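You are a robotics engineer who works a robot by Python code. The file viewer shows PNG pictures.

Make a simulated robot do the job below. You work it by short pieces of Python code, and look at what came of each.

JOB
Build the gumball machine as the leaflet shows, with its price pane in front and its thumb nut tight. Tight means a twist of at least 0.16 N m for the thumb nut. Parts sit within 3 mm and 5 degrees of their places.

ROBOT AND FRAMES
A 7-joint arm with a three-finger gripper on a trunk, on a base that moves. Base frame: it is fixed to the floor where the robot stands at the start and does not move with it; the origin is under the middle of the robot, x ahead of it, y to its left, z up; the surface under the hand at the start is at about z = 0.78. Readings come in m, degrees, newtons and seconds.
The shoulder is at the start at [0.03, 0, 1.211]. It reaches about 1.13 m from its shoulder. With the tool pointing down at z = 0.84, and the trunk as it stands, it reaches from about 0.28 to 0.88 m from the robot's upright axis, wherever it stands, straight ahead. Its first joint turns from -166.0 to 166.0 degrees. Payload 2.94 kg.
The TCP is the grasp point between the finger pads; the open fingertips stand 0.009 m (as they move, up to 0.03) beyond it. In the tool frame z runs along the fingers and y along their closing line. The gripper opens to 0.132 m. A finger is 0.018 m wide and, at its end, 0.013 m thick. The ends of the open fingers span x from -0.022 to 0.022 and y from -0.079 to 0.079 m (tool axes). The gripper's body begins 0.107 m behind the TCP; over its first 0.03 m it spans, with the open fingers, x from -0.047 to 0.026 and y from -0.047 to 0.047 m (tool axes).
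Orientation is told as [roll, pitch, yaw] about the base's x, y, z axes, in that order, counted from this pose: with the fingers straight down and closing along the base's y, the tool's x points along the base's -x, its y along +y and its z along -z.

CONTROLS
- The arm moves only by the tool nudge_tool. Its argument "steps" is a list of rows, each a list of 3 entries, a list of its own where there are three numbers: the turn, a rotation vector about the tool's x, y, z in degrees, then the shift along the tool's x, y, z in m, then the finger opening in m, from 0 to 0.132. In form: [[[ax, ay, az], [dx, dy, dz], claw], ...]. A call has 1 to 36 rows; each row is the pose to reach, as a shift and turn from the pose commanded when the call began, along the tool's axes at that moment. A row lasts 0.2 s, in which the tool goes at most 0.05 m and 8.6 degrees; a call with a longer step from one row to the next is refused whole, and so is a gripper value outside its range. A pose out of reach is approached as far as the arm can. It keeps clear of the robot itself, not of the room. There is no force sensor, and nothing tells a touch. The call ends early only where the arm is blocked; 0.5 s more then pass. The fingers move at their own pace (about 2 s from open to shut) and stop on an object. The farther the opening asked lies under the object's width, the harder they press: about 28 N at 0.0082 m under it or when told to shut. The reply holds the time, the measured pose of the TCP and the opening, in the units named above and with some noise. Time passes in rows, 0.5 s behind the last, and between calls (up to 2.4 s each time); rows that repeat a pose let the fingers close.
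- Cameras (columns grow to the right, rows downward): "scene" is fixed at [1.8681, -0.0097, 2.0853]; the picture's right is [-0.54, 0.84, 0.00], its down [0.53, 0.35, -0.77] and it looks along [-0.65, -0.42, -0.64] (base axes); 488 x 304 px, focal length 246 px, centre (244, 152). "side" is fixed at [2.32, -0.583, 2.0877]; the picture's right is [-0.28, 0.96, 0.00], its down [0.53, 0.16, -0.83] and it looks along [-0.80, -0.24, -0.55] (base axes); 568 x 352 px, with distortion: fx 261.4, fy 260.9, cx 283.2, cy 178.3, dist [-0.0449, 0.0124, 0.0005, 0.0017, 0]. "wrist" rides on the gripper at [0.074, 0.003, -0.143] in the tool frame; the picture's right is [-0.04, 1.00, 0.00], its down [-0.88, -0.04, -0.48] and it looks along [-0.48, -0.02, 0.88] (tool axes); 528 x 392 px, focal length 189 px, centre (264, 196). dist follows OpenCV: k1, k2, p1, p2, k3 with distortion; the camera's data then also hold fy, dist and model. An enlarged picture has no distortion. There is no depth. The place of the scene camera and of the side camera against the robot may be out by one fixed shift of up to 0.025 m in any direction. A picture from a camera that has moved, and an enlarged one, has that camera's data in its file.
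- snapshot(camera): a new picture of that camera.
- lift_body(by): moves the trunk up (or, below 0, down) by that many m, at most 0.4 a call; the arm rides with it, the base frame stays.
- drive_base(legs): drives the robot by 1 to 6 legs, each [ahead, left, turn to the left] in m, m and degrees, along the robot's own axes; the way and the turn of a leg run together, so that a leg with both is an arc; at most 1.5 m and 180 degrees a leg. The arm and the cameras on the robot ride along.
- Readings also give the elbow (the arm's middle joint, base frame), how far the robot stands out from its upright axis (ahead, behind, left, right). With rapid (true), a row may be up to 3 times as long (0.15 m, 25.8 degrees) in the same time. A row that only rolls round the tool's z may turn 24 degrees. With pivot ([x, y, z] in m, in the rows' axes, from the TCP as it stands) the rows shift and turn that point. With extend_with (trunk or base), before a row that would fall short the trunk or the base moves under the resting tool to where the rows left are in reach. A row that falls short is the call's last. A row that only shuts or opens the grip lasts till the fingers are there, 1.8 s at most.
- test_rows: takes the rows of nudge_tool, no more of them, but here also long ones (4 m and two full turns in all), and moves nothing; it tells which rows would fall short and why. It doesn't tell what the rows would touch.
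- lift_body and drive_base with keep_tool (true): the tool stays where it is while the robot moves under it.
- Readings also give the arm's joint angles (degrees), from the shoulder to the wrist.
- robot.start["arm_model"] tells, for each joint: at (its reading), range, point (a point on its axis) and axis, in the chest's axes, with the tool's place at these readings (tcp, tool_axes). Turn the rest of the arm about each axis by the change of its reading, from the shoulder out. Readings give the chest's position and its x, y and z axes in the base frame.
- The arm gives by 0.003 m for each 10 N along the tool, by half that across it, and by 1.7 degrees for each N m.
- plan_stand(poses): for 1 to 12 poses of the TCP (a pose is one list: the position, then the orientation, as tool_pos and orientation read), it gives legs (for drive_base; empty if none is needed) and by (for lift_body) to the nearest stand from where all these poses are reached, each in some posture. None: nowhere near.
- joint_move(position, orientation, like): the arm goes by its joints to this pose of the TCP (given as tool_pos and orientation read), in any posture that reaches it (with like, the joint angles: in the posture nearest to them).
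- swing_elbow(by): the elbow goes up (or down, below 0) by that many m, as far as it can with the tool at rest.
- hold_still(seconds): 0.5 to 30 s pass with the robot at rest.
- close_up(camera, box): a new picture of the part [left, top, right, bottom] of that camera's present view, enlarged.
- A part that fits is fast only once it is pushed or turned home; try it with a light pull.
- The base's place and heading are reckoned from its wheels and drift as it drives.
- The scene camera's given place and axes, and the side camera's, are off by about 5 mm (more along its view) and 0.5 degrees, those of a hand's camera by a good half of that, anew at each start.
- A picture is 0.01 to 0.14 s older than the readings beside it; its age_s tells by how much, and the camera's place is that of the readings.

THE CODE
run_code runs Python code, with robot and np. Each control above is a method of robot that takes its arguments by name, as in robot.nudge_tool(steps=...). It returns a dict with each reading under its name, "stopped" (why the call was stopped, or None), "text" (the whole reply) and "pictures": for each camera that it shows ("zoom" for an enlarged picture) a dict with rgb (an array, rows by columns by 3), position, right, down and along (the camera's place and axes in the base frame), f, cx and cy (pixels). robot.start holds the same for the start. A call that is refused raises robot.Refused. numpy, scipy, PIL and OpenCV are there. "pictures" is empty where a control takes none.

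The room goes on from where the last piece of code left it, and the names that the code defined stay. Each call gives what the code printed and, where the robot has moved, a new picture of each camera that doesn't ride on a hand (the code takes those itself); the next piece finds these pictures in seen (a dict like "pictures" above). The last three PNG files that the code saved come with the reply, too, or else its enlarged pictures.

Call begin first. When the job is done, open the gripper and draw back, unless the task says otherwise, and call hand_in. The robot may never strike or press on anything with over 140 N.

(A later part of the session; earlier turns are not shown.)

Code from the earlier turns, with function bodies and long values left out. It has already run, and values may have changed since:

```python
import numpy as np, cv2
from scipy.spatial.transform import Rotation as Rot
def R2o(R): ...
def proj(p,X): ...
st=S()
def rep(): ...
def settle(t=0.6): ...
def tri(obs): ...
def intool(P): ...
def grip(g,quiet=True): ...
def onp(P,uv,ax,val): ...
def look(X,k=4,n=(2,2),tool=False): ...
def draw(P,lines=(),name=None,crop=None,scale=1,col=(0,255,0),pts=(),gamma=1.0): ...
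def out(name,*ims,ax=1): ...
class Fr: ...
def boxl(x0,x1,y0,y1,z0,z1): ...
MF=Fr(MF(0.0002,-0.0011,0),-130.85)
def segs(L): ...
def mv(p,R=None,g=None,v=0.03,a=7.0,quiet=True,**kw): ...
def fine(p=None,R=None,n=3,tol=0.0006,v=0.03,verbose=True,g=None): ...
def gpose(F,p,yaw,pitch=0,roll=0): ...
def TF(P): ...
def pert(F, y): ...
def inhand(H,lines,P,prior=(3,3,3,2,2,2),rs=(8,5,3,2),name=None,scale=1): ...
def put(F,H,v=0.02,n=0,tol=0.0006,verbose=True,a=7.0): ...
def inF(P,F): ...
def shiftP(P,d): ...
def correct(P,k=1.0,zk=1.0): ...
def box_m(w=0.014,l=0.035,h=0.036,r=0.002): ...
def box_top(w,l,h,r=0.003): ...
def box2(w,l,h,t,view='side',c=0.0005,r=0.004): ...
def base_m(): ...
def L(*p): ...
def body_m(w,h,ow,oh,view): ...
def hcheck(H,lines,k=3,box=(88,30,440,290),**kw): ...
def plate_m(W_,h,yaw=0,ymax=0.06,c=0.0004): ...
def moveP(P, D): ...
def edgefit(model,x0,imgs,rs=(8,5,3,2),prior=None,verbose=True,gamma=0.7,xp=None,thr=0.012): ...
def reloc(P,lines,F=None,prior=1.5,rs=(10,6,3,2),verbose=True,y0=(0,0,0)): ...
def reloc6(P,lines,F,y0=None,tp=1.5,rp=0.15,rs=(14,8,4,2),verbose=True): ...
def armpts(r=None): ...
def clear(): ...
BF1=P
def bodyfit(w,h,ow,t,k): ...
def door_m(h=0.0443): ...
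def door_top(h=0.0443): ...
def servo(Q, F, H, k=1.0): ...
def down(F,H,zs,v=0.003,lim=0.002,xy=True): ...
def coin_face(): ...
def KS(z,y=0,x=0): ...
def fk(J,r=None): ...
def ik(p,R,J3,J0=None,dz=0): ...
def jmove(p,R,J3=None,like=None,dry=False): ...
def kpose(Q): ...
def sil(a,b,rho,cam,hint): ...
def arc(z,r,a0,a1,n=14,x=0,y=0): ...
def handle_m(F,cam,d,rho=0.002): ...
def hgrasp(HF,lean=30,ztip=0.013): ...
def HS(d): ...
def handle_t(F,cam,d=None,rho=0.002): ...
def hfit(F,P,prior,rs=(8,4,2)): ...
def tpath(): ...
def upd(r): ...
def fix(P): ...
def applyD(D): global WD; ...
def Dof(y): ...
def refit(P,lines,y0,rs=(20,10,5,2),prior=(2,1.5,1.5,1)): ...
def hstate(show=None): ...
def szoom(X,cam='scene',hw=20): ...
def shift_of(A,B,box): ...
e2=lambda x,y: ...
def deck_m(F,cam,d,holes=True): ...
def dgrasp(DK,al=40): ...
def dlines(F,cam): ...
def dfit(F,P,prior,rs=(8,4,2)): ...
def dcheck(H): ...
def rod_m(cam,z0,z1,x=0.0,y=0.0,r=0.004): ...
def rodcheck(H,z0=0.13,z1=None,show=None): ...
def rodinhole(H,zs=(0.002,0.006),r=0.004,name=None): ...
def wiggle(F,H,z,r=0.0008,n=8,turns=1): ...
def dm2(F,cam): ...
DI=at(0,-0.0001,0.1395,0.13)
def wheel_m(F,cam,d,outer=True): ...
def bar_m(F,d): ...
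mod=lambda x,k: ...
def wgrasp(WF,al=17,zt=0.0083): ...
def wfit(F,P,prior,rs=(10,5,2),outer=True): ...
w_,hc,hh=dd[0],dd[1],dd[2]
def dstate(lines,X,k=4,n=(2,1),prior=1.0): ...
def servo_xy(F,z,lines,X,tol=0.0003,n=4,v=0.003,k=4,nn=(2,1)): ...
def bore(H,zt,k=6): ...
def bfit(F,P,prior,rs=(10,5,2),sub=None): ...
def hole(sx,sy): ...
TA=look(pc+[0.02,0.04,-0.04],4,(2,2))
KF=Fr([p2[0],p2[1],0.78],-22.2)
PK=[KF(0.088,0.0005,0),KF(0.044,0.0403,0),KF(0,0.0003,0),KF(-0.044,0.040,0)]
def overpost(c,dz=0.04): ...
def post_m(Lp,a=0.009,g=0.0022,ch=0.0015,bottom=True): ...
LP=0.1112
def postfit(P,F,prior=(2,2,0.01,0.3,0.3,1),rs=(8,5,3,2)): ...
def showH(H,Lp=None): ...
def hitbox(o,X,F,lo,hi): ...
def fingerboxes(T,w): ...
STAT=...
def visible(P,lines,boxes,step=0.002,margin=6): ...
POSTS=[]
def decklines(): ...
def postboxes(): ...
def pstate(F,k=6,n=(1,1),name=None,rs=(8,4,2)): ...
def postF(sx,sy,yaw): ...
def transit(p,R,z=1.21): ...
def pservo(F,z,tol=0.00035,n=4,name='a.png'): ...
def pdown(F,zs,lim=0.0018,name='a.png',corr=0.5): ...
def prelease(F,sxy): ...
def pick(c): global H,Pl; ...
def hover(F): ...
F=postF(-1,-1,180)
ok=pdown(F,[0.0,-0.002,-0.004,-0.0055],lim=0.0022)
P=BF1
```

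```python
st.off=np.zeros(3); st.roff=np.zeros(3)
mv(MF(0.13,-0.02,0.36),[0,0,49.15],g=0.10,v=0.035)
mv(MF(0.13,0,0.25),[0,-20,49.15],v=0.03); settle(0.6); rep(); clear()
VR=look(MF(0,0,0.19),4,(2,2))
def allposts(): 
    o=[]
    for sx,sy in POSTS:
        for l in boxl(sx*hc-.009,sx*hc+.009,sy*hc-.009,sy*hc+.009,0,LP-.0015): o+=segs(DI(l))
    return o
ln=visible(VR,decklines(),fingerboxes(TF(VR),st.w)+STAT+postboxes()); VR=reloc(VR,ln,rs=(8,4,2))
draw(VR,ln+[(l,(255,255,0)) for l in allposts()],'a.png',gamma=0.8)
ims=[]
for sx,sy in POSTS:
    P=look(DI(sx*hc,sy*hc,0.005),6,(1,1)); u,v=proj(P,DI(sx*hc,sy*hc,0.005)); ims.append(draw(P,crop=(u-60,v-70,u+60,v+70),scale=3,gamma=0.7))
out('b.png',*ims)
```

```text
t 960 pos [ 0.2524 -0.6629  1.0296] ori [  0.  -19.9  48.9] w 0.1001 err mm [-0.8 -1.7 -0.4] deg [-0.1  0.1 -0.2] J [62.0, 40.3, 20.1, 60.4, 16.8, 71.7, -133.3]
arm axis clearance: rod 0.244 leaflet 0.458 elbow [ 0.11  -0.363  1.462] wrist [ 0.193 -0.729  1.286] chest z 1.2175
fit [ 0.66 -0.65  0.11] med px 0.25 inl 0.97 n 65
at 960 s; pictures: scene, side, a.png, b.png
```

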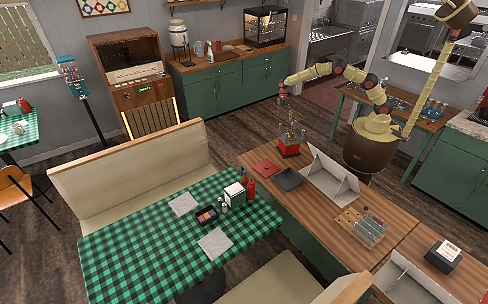

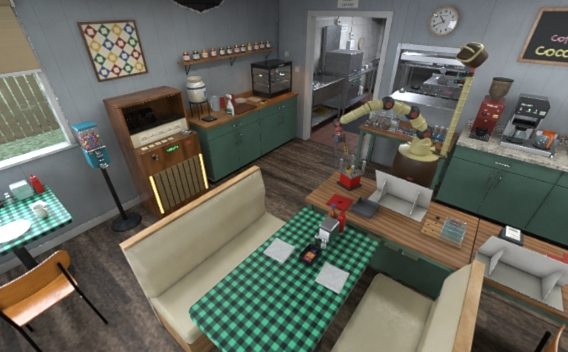

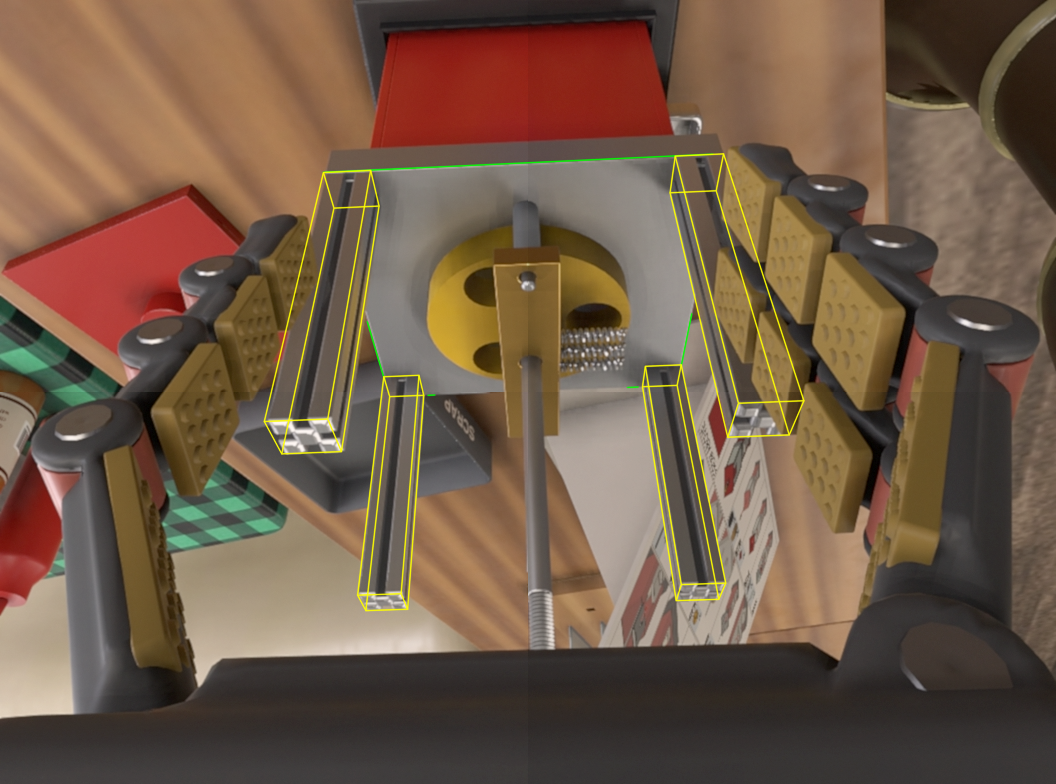

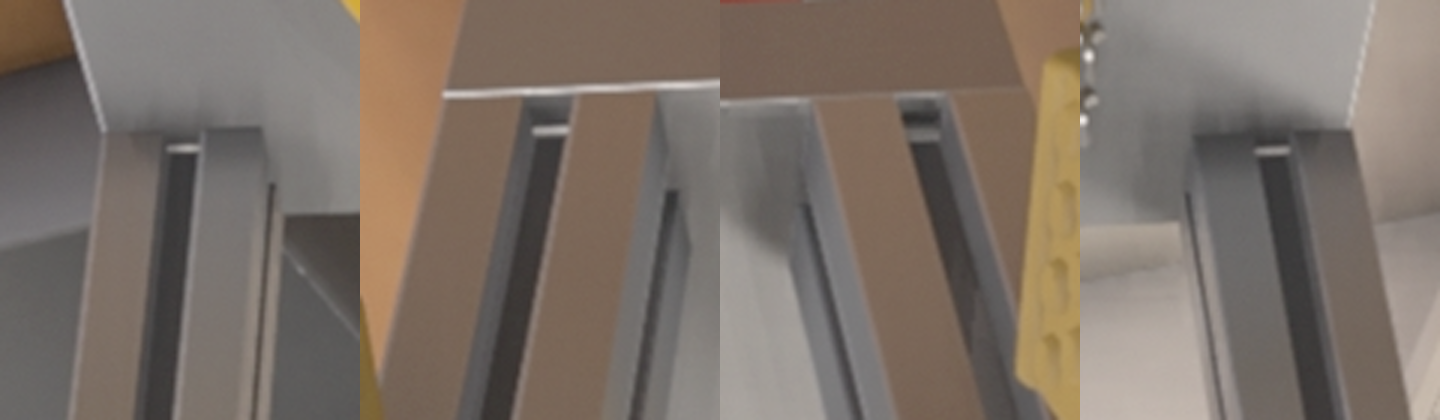

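```python
mv(MF(0.13,0,0.37),[0,0,49.15],v=0.035)
c=KF(-0.06,0.15,0.19)
mv([0.45,-0.3,1.17],[0,0,-22.2],v=0.045); mv([c[0],c[1],1.17],v=0.045); mv(c,v=0.035,g=0.125); settle(0.8); rep(); clear()
GA=look(KF(0.0,0.15,0.08),3,(2,2)); draw(GA,name='a.png',gamma=0.8)
c=KF(0.022,0.19,0.19); mv(c,[0,0,-112.2],v=0.03); settle(0.8); rep()
GB=look(KF(0.022,0.15,0.08),3,(2,2)); draw(GB,name='b.png',gamma=0.8);
```

```text
t 973 pos [0.7264 0.1845 0.9655] ori [ -0.2   0.1 -22.1] w 0.1247 err mm [ 0.4 -2.2 -4.5] deg [-0.1  0.2  0.1] J [-30.6, 39.3, 24.4, 62.9, 0.0, 53.3, 37.5]
arm axis clearance: rod 0.654 leaflet 0.238 elbow [0.384 0.095 1.451] wrist [0.727 0.188 1.236] chest z 1.2177
t 977 pos [0.8179 0.1909 0.9679] ori [  -0.1    0.1 -112.3] w 0.1247 err mm [ 0.9 -1.9 -2.1] deg [ 0.1  0.1 -0.1] J [-29.3, 56.9, 13.9, 43.4, 0.1, 65.4, 126.4]
at 977 s; pictures: scene, side, a.png, b.png
```

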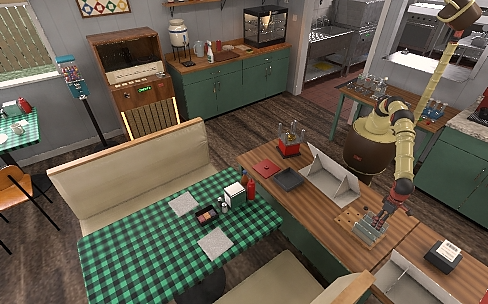

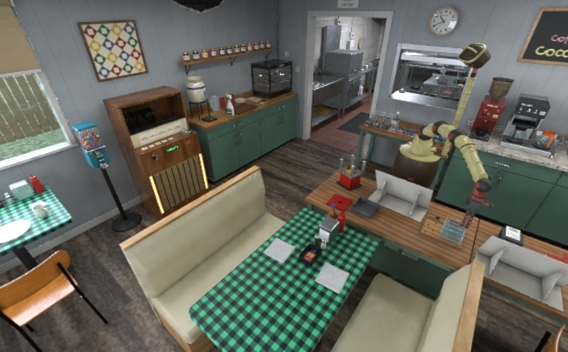

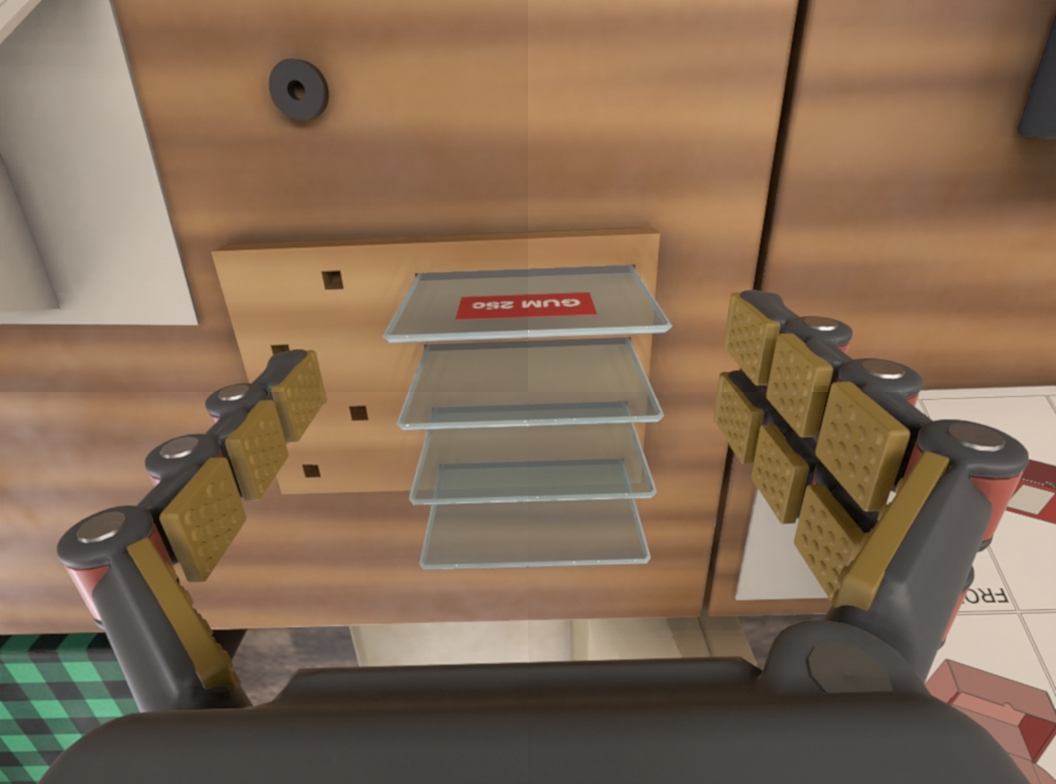

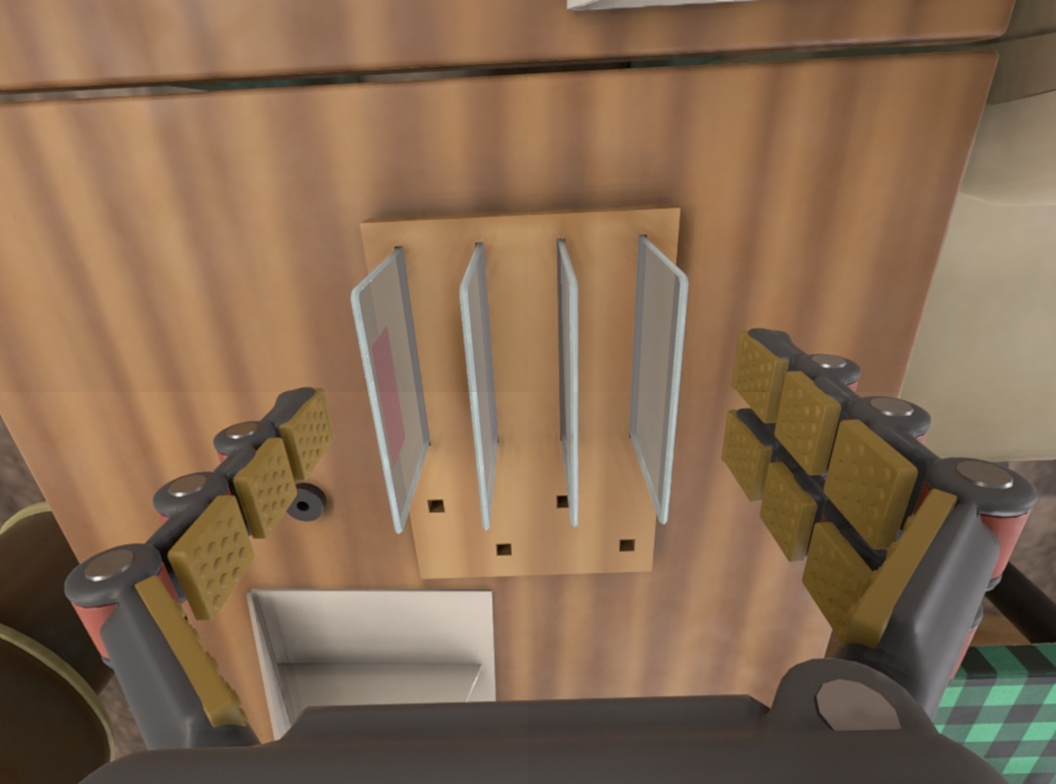

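```python
for a,b in [((386,338),(398,531)),((670,329),(354,291)),((400,426),(486,528)),((662,417),(464,288)),((412,500),(574,524)),((655,494),(575,283)),((422,566),(663,521)),((649,560),(683,276))]:
    X,e=tri([(GA,np.array(a,float)),(GB,np.array(b,float))]); print((KF.inv(X)*1000).round(1),e)
def pane_m(Wd,t,zb,top=True):
    o=[]
    for s in (-1,1):
        o.append(L(s*t/2,-Wd/2+.005,0,s*t/2,Wd/2-.005,0))
        for q in (-1,1): o.append(L(s*t/2,q*Wd/2,-.005,s*t/2,q*Wd/2,zb))
    return o
def panesF(y,i): return pert(KF*Fr([-0.044+0.044*i,0.1505,y[2]/1000],0),[y[3+4*i],y[4+4*i],0,0,y[5+4*i],y[6+4*i]])
def mdl(y,k):
    sh=np.zeros(3) if k==0 else y[19+3*(k-1):22+3*(k-1)]/1000
    return [panesF(y,i)(l)+sh for i in range(4) for l in pane_m(y[0]/1000,y[1]/1000,-0.085)]
y0=np.r_[123,3,109.5,np.zeros(16),np.zeros(6)]
yy=edgefit(mdl,y0,[GB,GA,TA],rs=(6,4,2,1.5),prior=[3,1,3]+[2,2,1.5,1]*4+[1]*6)
out('a.png',draw(GA,mdl(yy,1),crop=(370,250,690,580),scale=3,gamma=0.8)); out('b.png',draw(GB,mdl(yy,0),crop=(340,220,700,550),scale=3,gamma=0.8))
```

```text
[-44.9  90.6 111.5] [0.6, 0.5]
[-44.4 211.4 111.9] [0.8, 0.8]
[ -0.7  90.5 111.3] [0.5, 0.5]
[ -0.7 211.1 111.5] [0.6, 0.7]
[ 43.3  90.3 110.3] [0.5, 0.5]
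[ 43.7 211.2 111.4] [0.6, 0.7]
[ 87.7  90.2 110.5] [0.9, 0.9]
[ 86.8 211.6 111.7] [0.8, 1.0]
fit [122.93   3.27 112.61  -0.6    0.13   0.06  -0.01  -0.63  -0.48  -0.01
   0.    -0.67  -0.58  -0.08   0.03  -0.78  -0.61  -0.37   0.18   0.02
   0.59   0.14   0.39  -0.33  -0.07] med px 0.25 inl 0.91 n 1442
at 977 s; pictures: a.png, b.png
```

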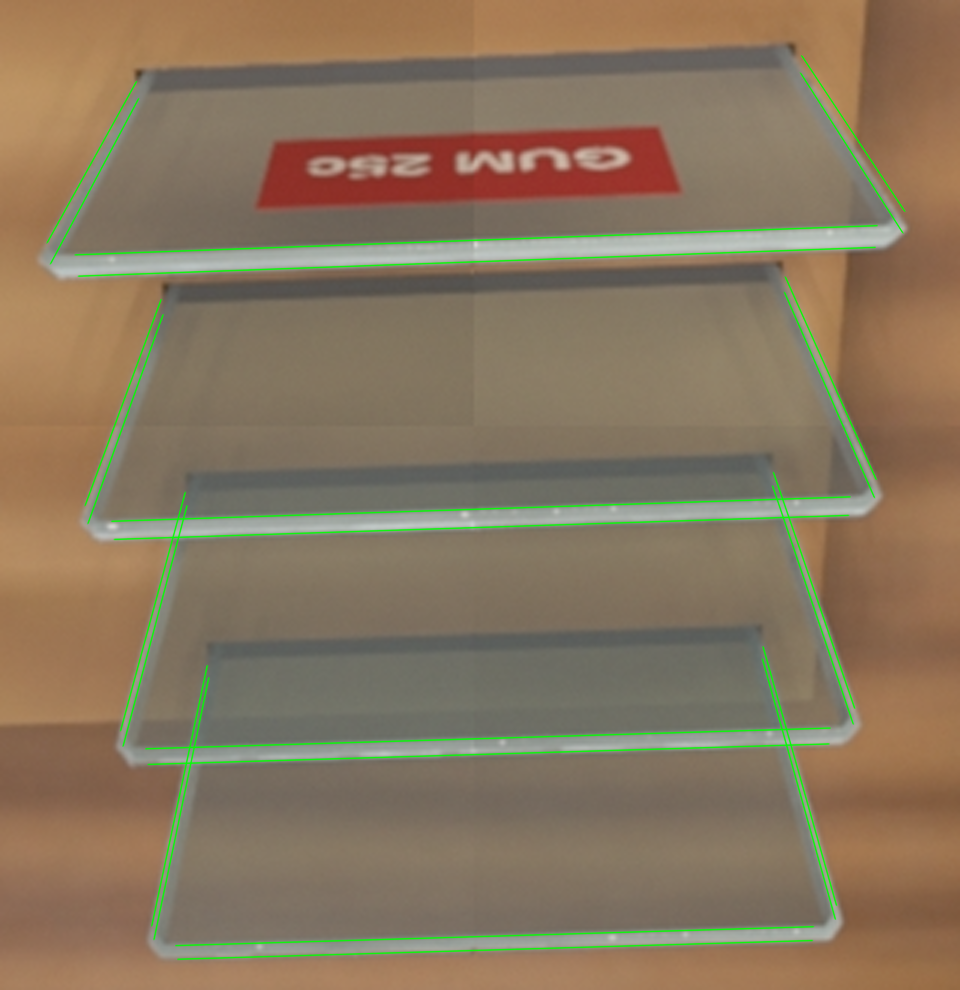

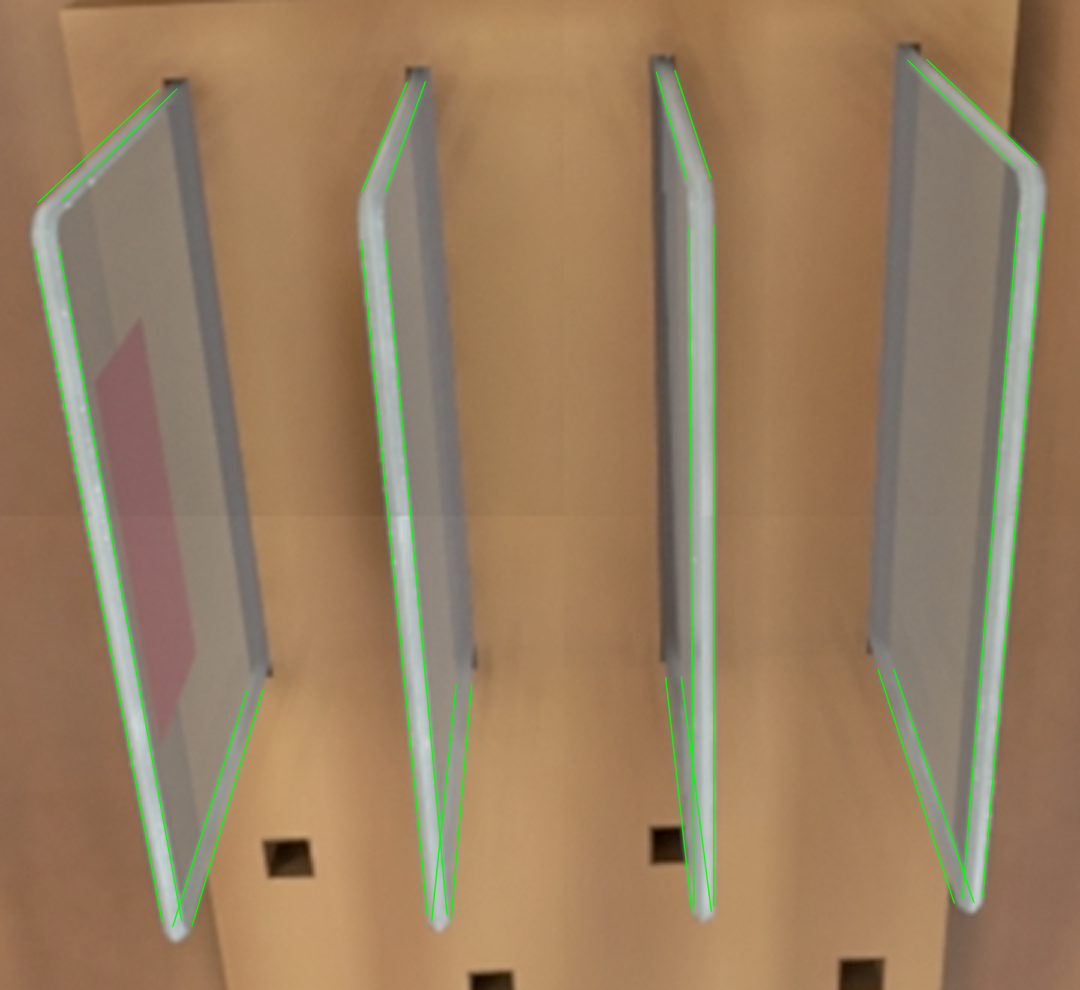

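```python
PW,PT,PH=0.1235,0.0032,0.109
GF=[Fr(KF(-0.0446+0.044*i,0.1503,0.1126),-22.2) for i in range(4)]
def gl_m(z1=-0.085):
    o=[]
    for s in (-1,1):
        o+=[L(s*PT/2,-PW/2+.005,0,s*PT/2,PW/2-.005,0),L(s*PT/2,PW/2,-.005,s*PT/2,PW/2,z1)]
    return o
G=GF[0]
p,R=gpose(G,[0,0,0.042],-90); grip(0.022); mv(p,R,v=0.02); fine(n=1)
P=look(G(0,0.02,-0.0),4,(1,2)); 
y=edgefit(lambda y,k:[pert(G,y)(l) for l in gl_m()],np.zeros(6),[P],rs=(6,4,2),prior=[1.5,.01,.01,.01,0.7,0.7]); G1=pert(G,y); print((TF(P).I()*G1).p*1000)
out('a.png',draw(P,[G1(l) for l in gl_m()],gamma=0.8,pts=[G1(0,PW/2,-0.003),G1(0,-PW/2+.003,0)]),draw(P,gamma=0.8))
```

```text
e [-0.9 -1.  -0.4] [ 0.1   0.09 -0.09]
  e [-0.1 -0.7 -0.2] [ 0.09  0.09 -0.11]
fit [ 0.35 -0.    0.   -0.    0.   -0.  ] med px 0.25 inl 1.00 n 86
[ 0.6292  0.2699 41.7907]
at 984 s; pictures: scene, side, a.png
```

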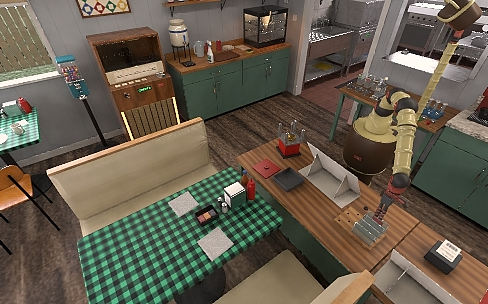

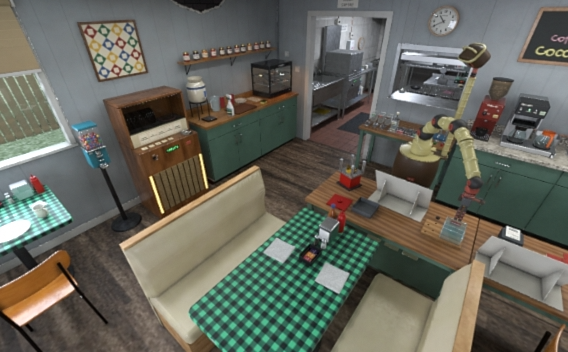

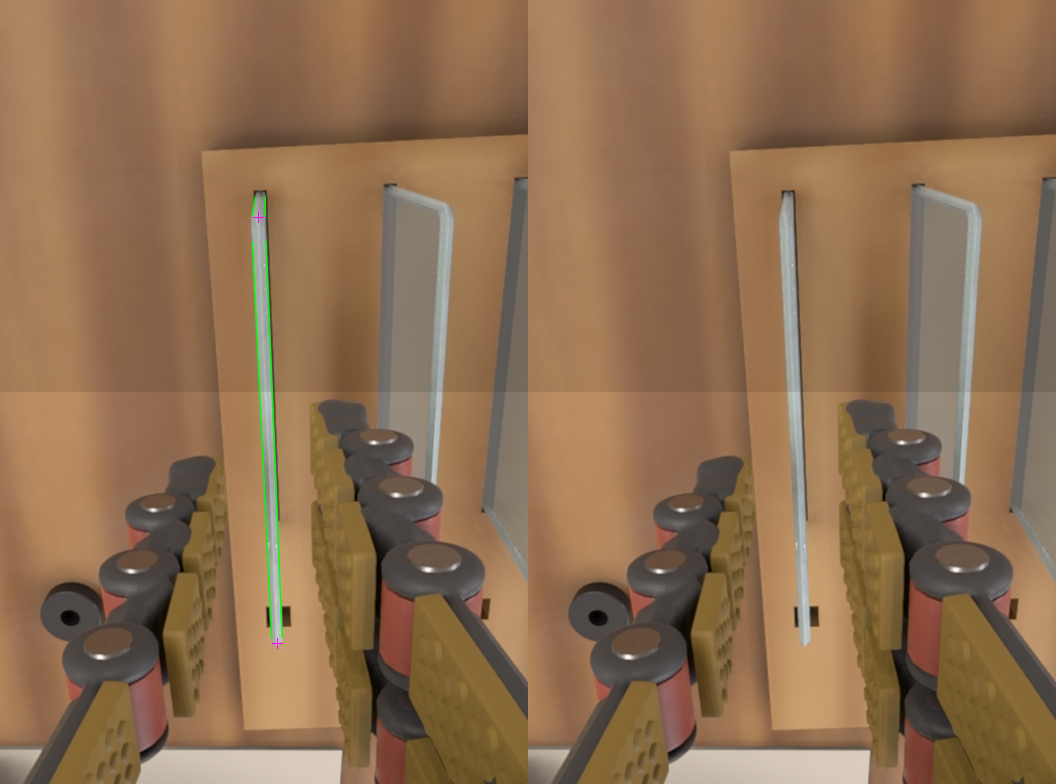

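```python
p,R=gpose(G1,[0,0,-0.018],-90); mv(p,R,v=0.012); fine(n=1)
P=look([0.03,0,0.0],4,(1,2),tool=True)
y=edgefit(lambda y,k:[pert(G1,y)(l) for l in gl_m()],np.zeros(6),[P],rs=(6,4,2),prior=[1.5,.01,.01,.01,0.7,0.7]); G2=pert(G1,y); Hh=TF(P).I()*G2; print(Hh.p*1000)
a=draw(P,[G2(l) for l in gl_m()],gamma=0.8,pts=[G2(0,PW/2,-0.003),G2(0,-PW/2+.003,0)])
if abs(Hh.p[1])<0.0015:
    print(grip(0.008),grip(0.0))
    mv(st.tp+[0,0,0.03],v=0.006); settle(0.5); rep()
    Pl=look([0.03,0,0.0],4,(1,2),tool=True)
    H=inhand(Hh,gl_m(-0.1),Pl,prior=(1.5,0.01,0.01,0.01,1.5,1.5)); print(H.p*1000)
    out('a.png',a,draw(intool(Pl),[H(l) for l in gl_m(-0.1)],gamma=0.8))
    Pn=look(H(0,PW/2,-0.03),6,(1,1),tool=True); Qn=intool(Pn); u,v=proj(Qn,H(0,PW/2,-0.04))
    out('b.png',draw(Qn,crop=(u-50,v-70,u+50,v+100),scale=5,gamma=0.8),draw(Qn,[H(l) for l in gl_m(-0.106)],pts=[H(0,PW/2,-0.003),H(0,PW/2-.003,0),H(0,PW/2,-0.106)],crop=(u-50,v-70,u+50,v+100),scale=5,gamma=0.8))
else: out('a.png',a)
```

```text
e [ 0.1 -1.  -1.3] [ 0.03  0.16 -0.11]
  e [1.4 1.4 0.6] [-0.41 -0.1   0.32]
fit [-0.55  0.    0.    0.    0.08 -0.11] med px 0.50 inl 0.83 n 94
[ -1.9401  -1.2431 -17.3777]
0.0076 0.0028
t 993 pos [0.7409 0.1812 0.9067] ori [   0.4    0.  -111.9] w 0.0028 err mm [-0.6 -1.8  0.4] deg [-0.  -0.1  0.2] J [-30.1, 45.6, 24.8, 59.3, -0.3, 49.9, 127.0]
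fit [ 0.41  0.   -0.    0.    0.59 -0.9 ] med px 0.93 inl 0.45 n 96
[ -1.9432  -0.8329 -17.3753]
at 993 s; pictures: scene, side, a.png, b.png
```

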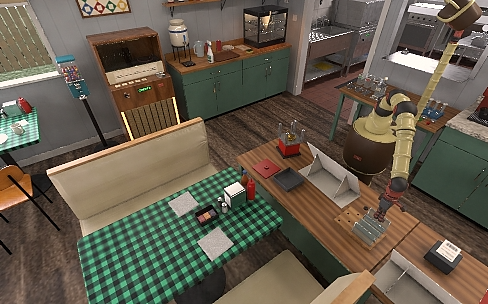

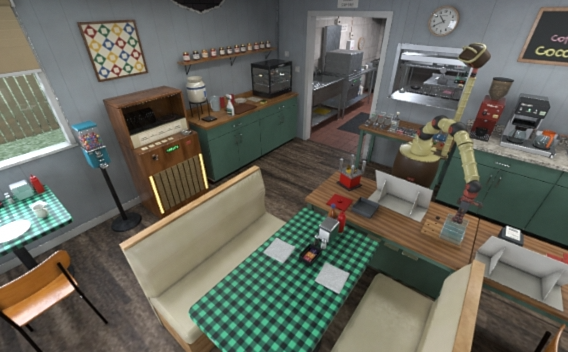

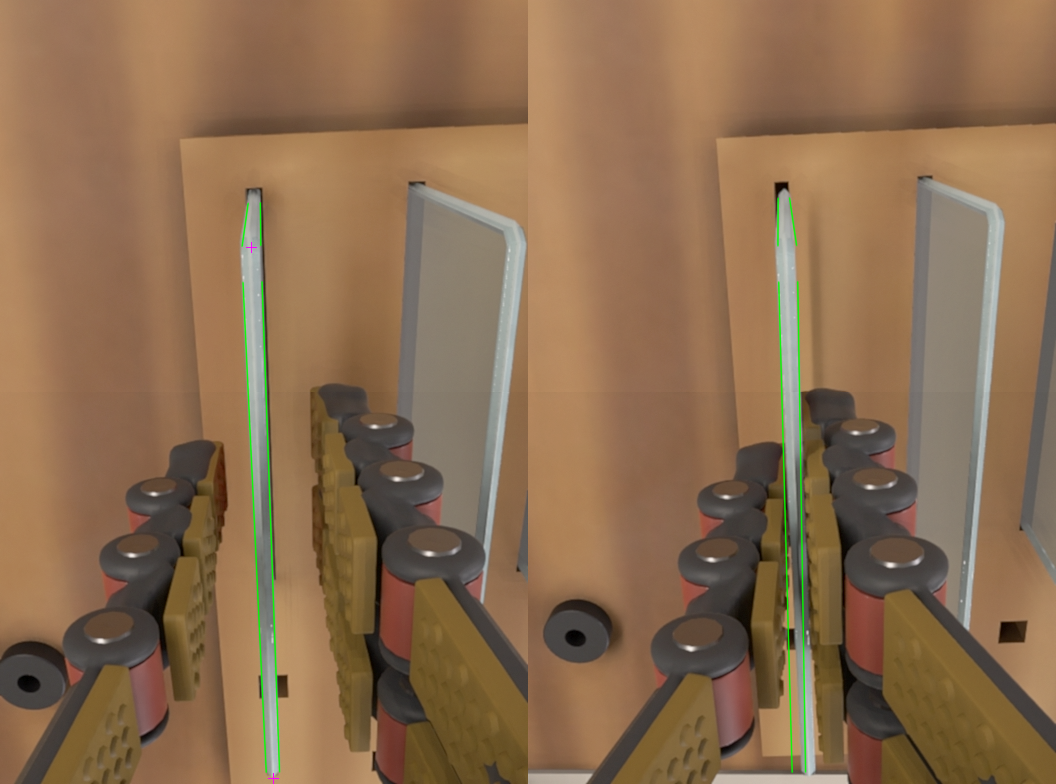

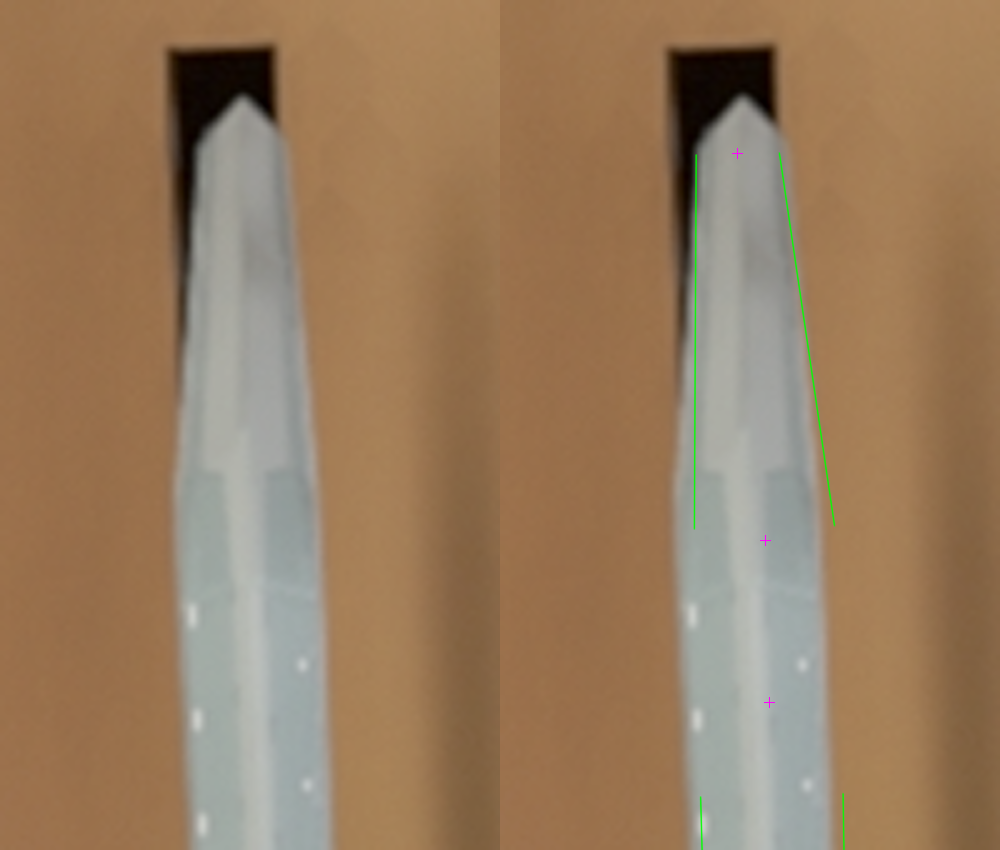

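```python
Hs=Fr([-0.001,0,-0.0178],Hh.R)
H=inhand(Hs,gl_m(-0.1),Pl,prior=(1.5,0.01,0.01,0.01,1.5,1.5),rs=(5,3,2)); print(H.p*1000,H.R.round(3))
x0,y0=int(u-50),int(v-70)
for (a,b),zz in (((243,93),0.088),((243,93),0.091),((247,468),-0.0148),((250,582),-0.0178)):
    print((onp(Qn,(x0+a/5,y0+b/5),2,zz)*1000).round(2))
Pf=look(H(0,-PW/2,0),6,(1,1),tool=True); Qf=intool(Pf); u2,v2=proj(Qf,H(0,-PW/2+.003,0))
out('a.png',draw(intool(Pl),[H(l) for l in gl_m(-0.1)],gamma=0.8),draw(Qf,crop=(u2-40,v2-70,u2+40,v2+50),scale=6,gamma=0.8,pts=[H(0,-PW/2+.003,0),H(0,-PW/2+.002,0)]))
print(onp(Qf,(u2,v2),2,-0.0178))
```

```text
fit [0.2  0.   0.   0.   0.22 0.43] med px 0.25 inl 0.93 n 94
[ -1.0015   0.2048 -17.7988] [[-0.     1.    -0.006]
 [ 1.     0.     0.01 ]
 [ 0.01  -0.006 -1.   ]]
[62.57 -0.79 88.  ]
[62.38 -0.83 91.  ]
[ 61.36   0.22 -14.8 ]
[ 59.35   0.22 -17.8 ]
[-0.0594  0.0002 -0.0178]
at 993 s; pictures: a.png
```

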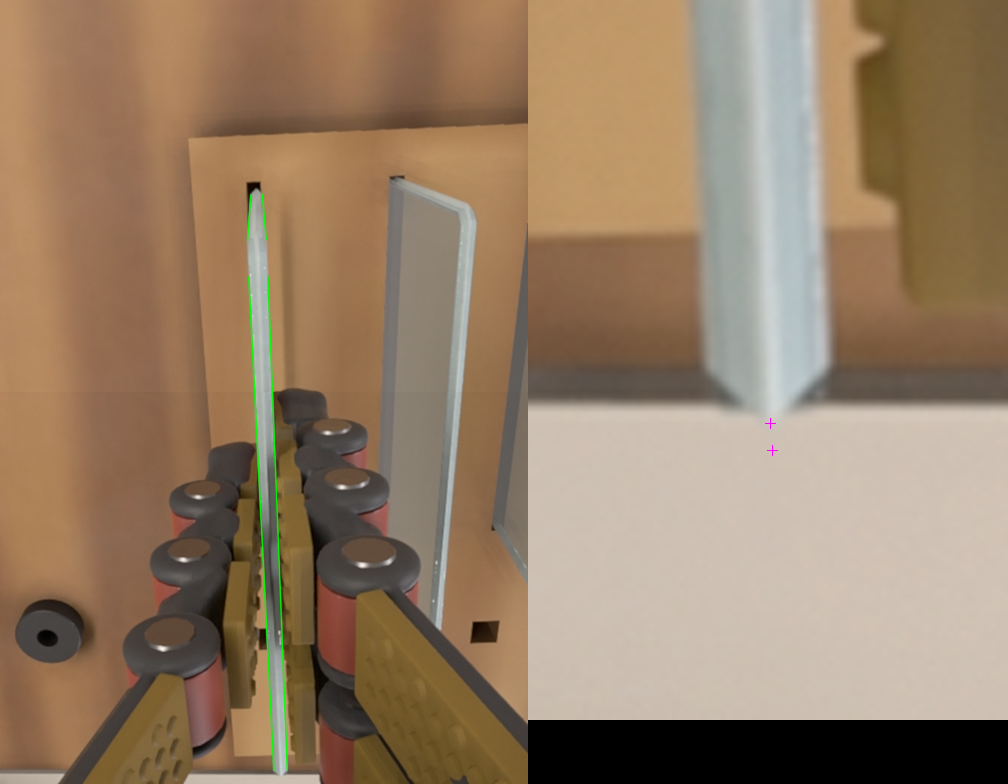

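```python
H=Fr([-0.0001,0.0002,-0.0178],H.R); Hprice=H
def toplines():
    o=[]
    for sx,sy in POSTS:
        Fp=DI*Fr([sx*hc,sy*hc,LP-0.0015],0)
        for k in range(4):
            for s in (-1,1): o.append((Fp*Fr([0,0,0],90*k))(L(s*0.003,0.009,0,s*0.0085,0.009,0)))
    return o
PANES=[]
def paneF(side): # side: yaw of the pane frame in the deck frame, and centre
    c,yaw={'front':((0,-hc),90),'rear':((0,hc),90),'left':((-hc,0),180),'right':((hc,0),180)}[side]
    return DI*Fr([c[0],c[1],PH],yaw)
def gstate(F,name='a.png',rs=(8,4,2),k=4,n=(2,2),z=0):
    P=look(F(0,0.01,0.0),k,n); T=TF(P)
    bx=fingerboxes(T,st.w)+STAT+[(T*H,[-.003,-PW/2-.001,-PH],[.003,PW/2+.001,0.001])]+[(paneF(s),[-.0025,-PW/2,-PH],[.0025,PW/2,0]) for s in PANES]
    l1=visible(P,decklines(),bx+postboxes()); l2=visible(P,toplines(),bx,step=0.001)
    Q=reloc(P,l1+l2,rs=rs,prior=1.5,verbose=False); G=F.I()*TF(Q)*H
    b=np.array([G(0,s*PW/2,-PH)-[0,s*PW/2,-PH] for s in (1,-1)])
    print('inl %.2f'%st.q,'near',(b[0]*1000).round(2),'far',(b[1]*1000).round(2),'rot',Rot.from_matrix(G.R).as_rotvec(degrees=True).round(2),'reloc',((Q['Tp']-P['Tp'])@F.R*1000).round(1))
    if name: draw(Q,l1+l2+[((TF(Q)*H)(l),(255,255,0)) for l in gl_m(-0.106)],name,gamma=0.8)
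    return Q,b,G
F=paneF('front'); T=F*Fr([0,0,0.135],0)*H.I(); print(R2o(T.R),T.p)
mv(st.tp+[0,0,0.10],v=0.025)
transit(T.p,T.R); rep()
put(F*Fr([0,0,0.135],0),H,v=0.02,n=1); rep(); clear()
Q,b,G=gstate(F,rs=(10,6,3,2))
```

```text
[   0.55     -0.3445 -130.7179] [ 0.2878 -0.5196  1.1457]
t 1001 pos [ 0.2913 -0.517   1.2115] ori [   0.7   -0.4 -130.3] w 0.0028 err mm [ 2.7  0.6 -0.2] deg [-0.   0.2  0.3] J [47.7, 6.6, 22.7, 85.2, 0.0, 64.4, 67.3]
  e [2.3 0.6 1.5] [-0.12 -0.14  0.56]
  e [ 0.1  0.5 -0. ] [ 0.01 -0.02 -0.25]
t 1004 pos [ 0.2877 -0.5199  1.146 ] ori [   0.6   -0.3 -131.1] w 0.0028 err mm [ 1.3 -1.7  0.1] deg [0. 0. 0.] J [48.1, 8.3, 26.2, 87.5, 0.0, 57.0, 67.7]
arm axis clearance: rod 0.281 leaflet 0.380 elbow [ 0.118 -0.181  1.601] wrist [ 0.285 -0.513  1.417] chest z 1.2182
inl 0.82 near [  1.54  -0.1  136.72] far [  1.01  -0.1  136.66] rot [ 0.03 -0.01 -0.25] reloc [ 1.5 -0.6  1.7]
at 1004 s; pictures: scene, side, a.png
```

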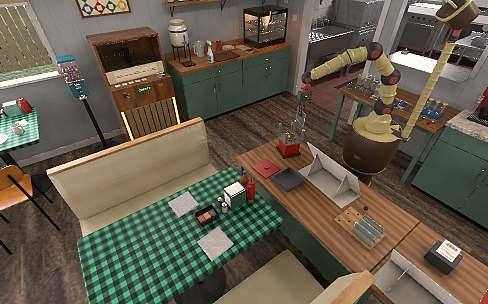

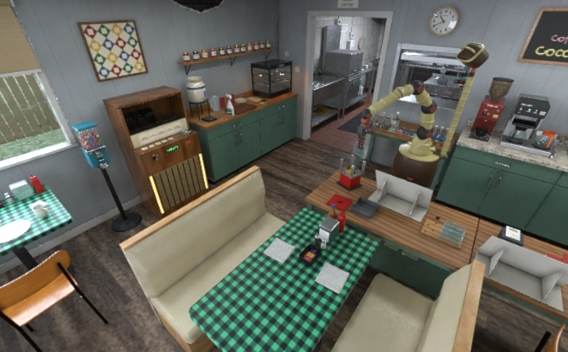

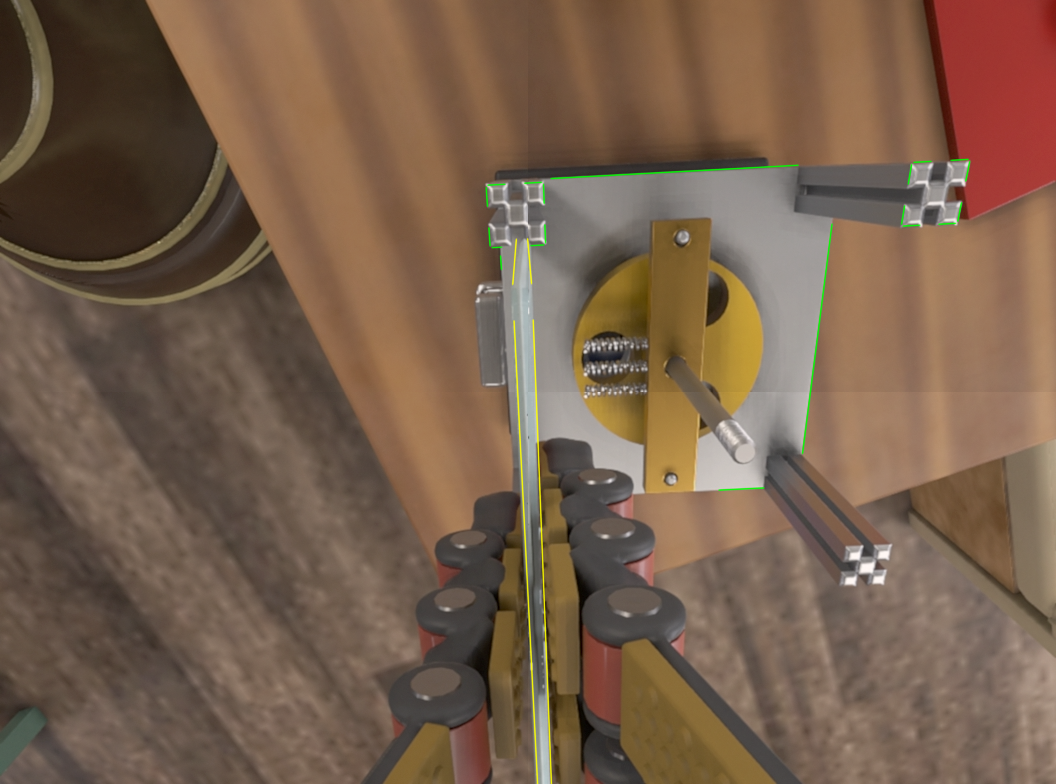

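```python
def gcorr(F,b,G,z,k=0.7,kz=0.7):
    e=b.mean(0)-[0,0,z]; e[2]*=kz/k
    st.off=st.off-k*(F.R@e)
    rv=F.R@Rot.from_matrix(G.R).as_rotvec(); rv=np.where(np.abs(rv)>0.003,rv,0); st.roff=st.roff-0.5*rv
def gservo(F,z,tol=0.0006,n=4):
    for i in range(n):
        put(F*Fr([0,0,z],0),H,v=0.005); Q,b,G=gstate(F)
        if st.q<0.5: print('bad fit'); return False
        if np.abs(b[:,:2]).max()<tol: return True
        gcorr(F,b,G,z)
    return np.abs(b[:,:2]).max()<0.0012
def corner(name='b.png'):
    Pn=look(H(0,PW/2,-PH),6,(1,1),tool=True); Qn=intool(Pn); u,v=proj(Qn,H(0,PW/2,-PH)); return draw(Qn,name=name,crop=(u-70,v-80,u+70,v+60),scale=5,gamma=0.8)
gcorr(F,b,G,0.135); ok=gservo(F,0.116); print(ok); corner();
```

```text
inl 0.85 near [ -0.06  -0.2  117.03] far [ -0.36  -0.2  116.92] rot [ 0.05 -0.08 -0.14] reloc [0.5 1.  0.9]
True
at 1006 s; pictures: scene, side, a.png, b.png
```

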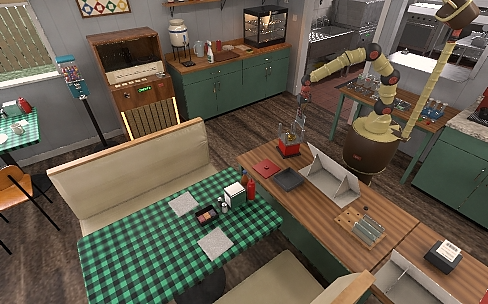

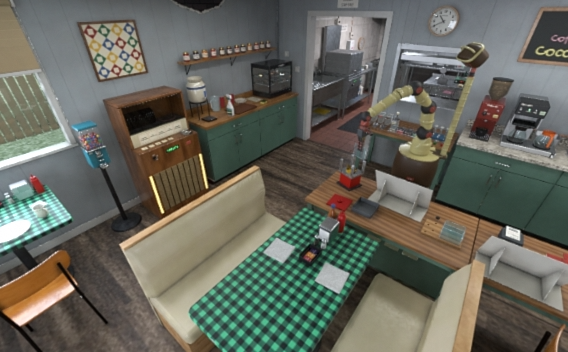

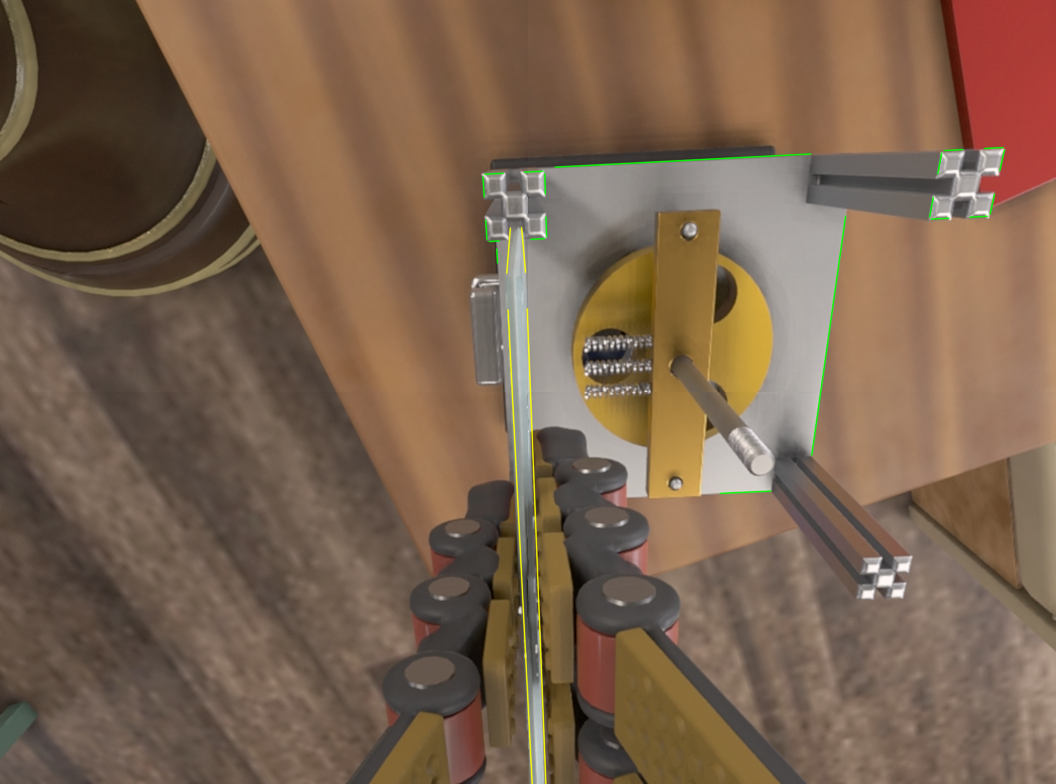

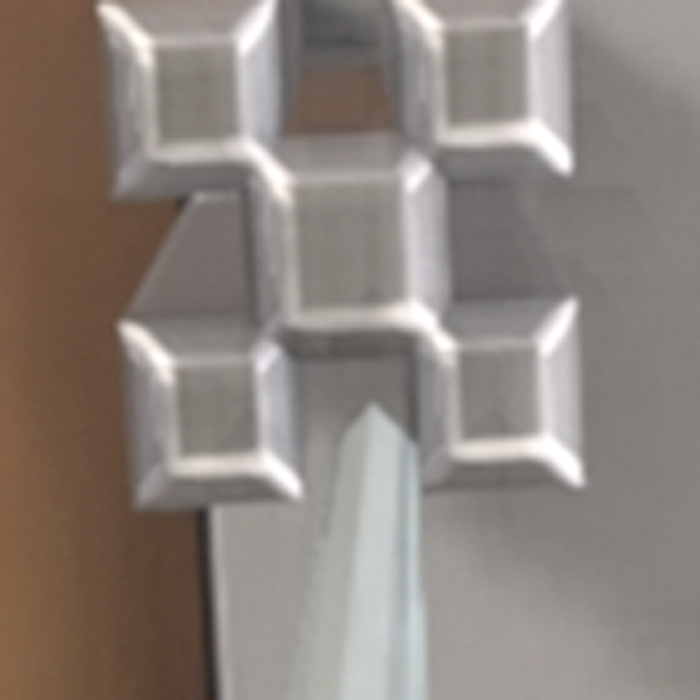

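```python
def gdown(F,zs,lim=0.002,corr=0.4,v=0.004):
    for z in zs:
        put(F*Fr([0,0,z],0),H,v=v); Q,b,G=gstate(F,n=(2,2)); e=(st.pos-st.tp)@F.R; lag=b[:,2].mean()-z
        print('   z %.4f lag vis %.1f read %.1f'%(z,lag*1000,e[2]*1000))
        if (lag+e[2])/2>lim: return False
        if st.q>0.5: st.off=st.off-corr*(F.R@(b.mean(0)*[1,1,0]))
    return True
ok=gdown(F,[0.112,0.109,0.106,0.102,0.095]); print(ok); corner();
```

```text
inl 0.84 near [  0.71  -0.32 112.41] far [  0.21  -0.32 112.37] rot [ 0.02 -0.14 -0.23] reloc [0.1 0.  1.5]
   z 0.1120 lag vis 0.4 read -1.2
inl 0.83 near [  0.13  -0.22 109.55] far [ -0.41  -0.22 109.52] rot [ 0.01 -0.13 -0.25] reloc [0.5 0.1 0.9]
   z 0.1090 lag vis 0.5 read -1.0
inl 0.82 near [  0.67  -0.5  106.85] far [  0.26  -0.5  106.78] rot [ 0.03 -0.05 -0.19] reloc [0.4 0.4 2.2]
   z 0.1060 lag vis 0.8 read -1.8
inl 0.83 near [ -0.09  -0.26 103.14] far [ -0.53  -0.26 103.07] rot [ 0.03 -0.04 -0.2 ] reloc [0.3 0.3 1.4]
   z 0.1020 lag vis 1.1 read -0.2
inl 0.87 near [ 0.09  0.66 96.21] far [-0.3   0.66 96.45] rot [-0.12 -0.03 -0.18] reloc [-0.3  1.   1.1]
   z 0.0950 lag vis 1.3 read -0.3
True
at 1009 s; pictures: scene, side, a.png, b.png
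```

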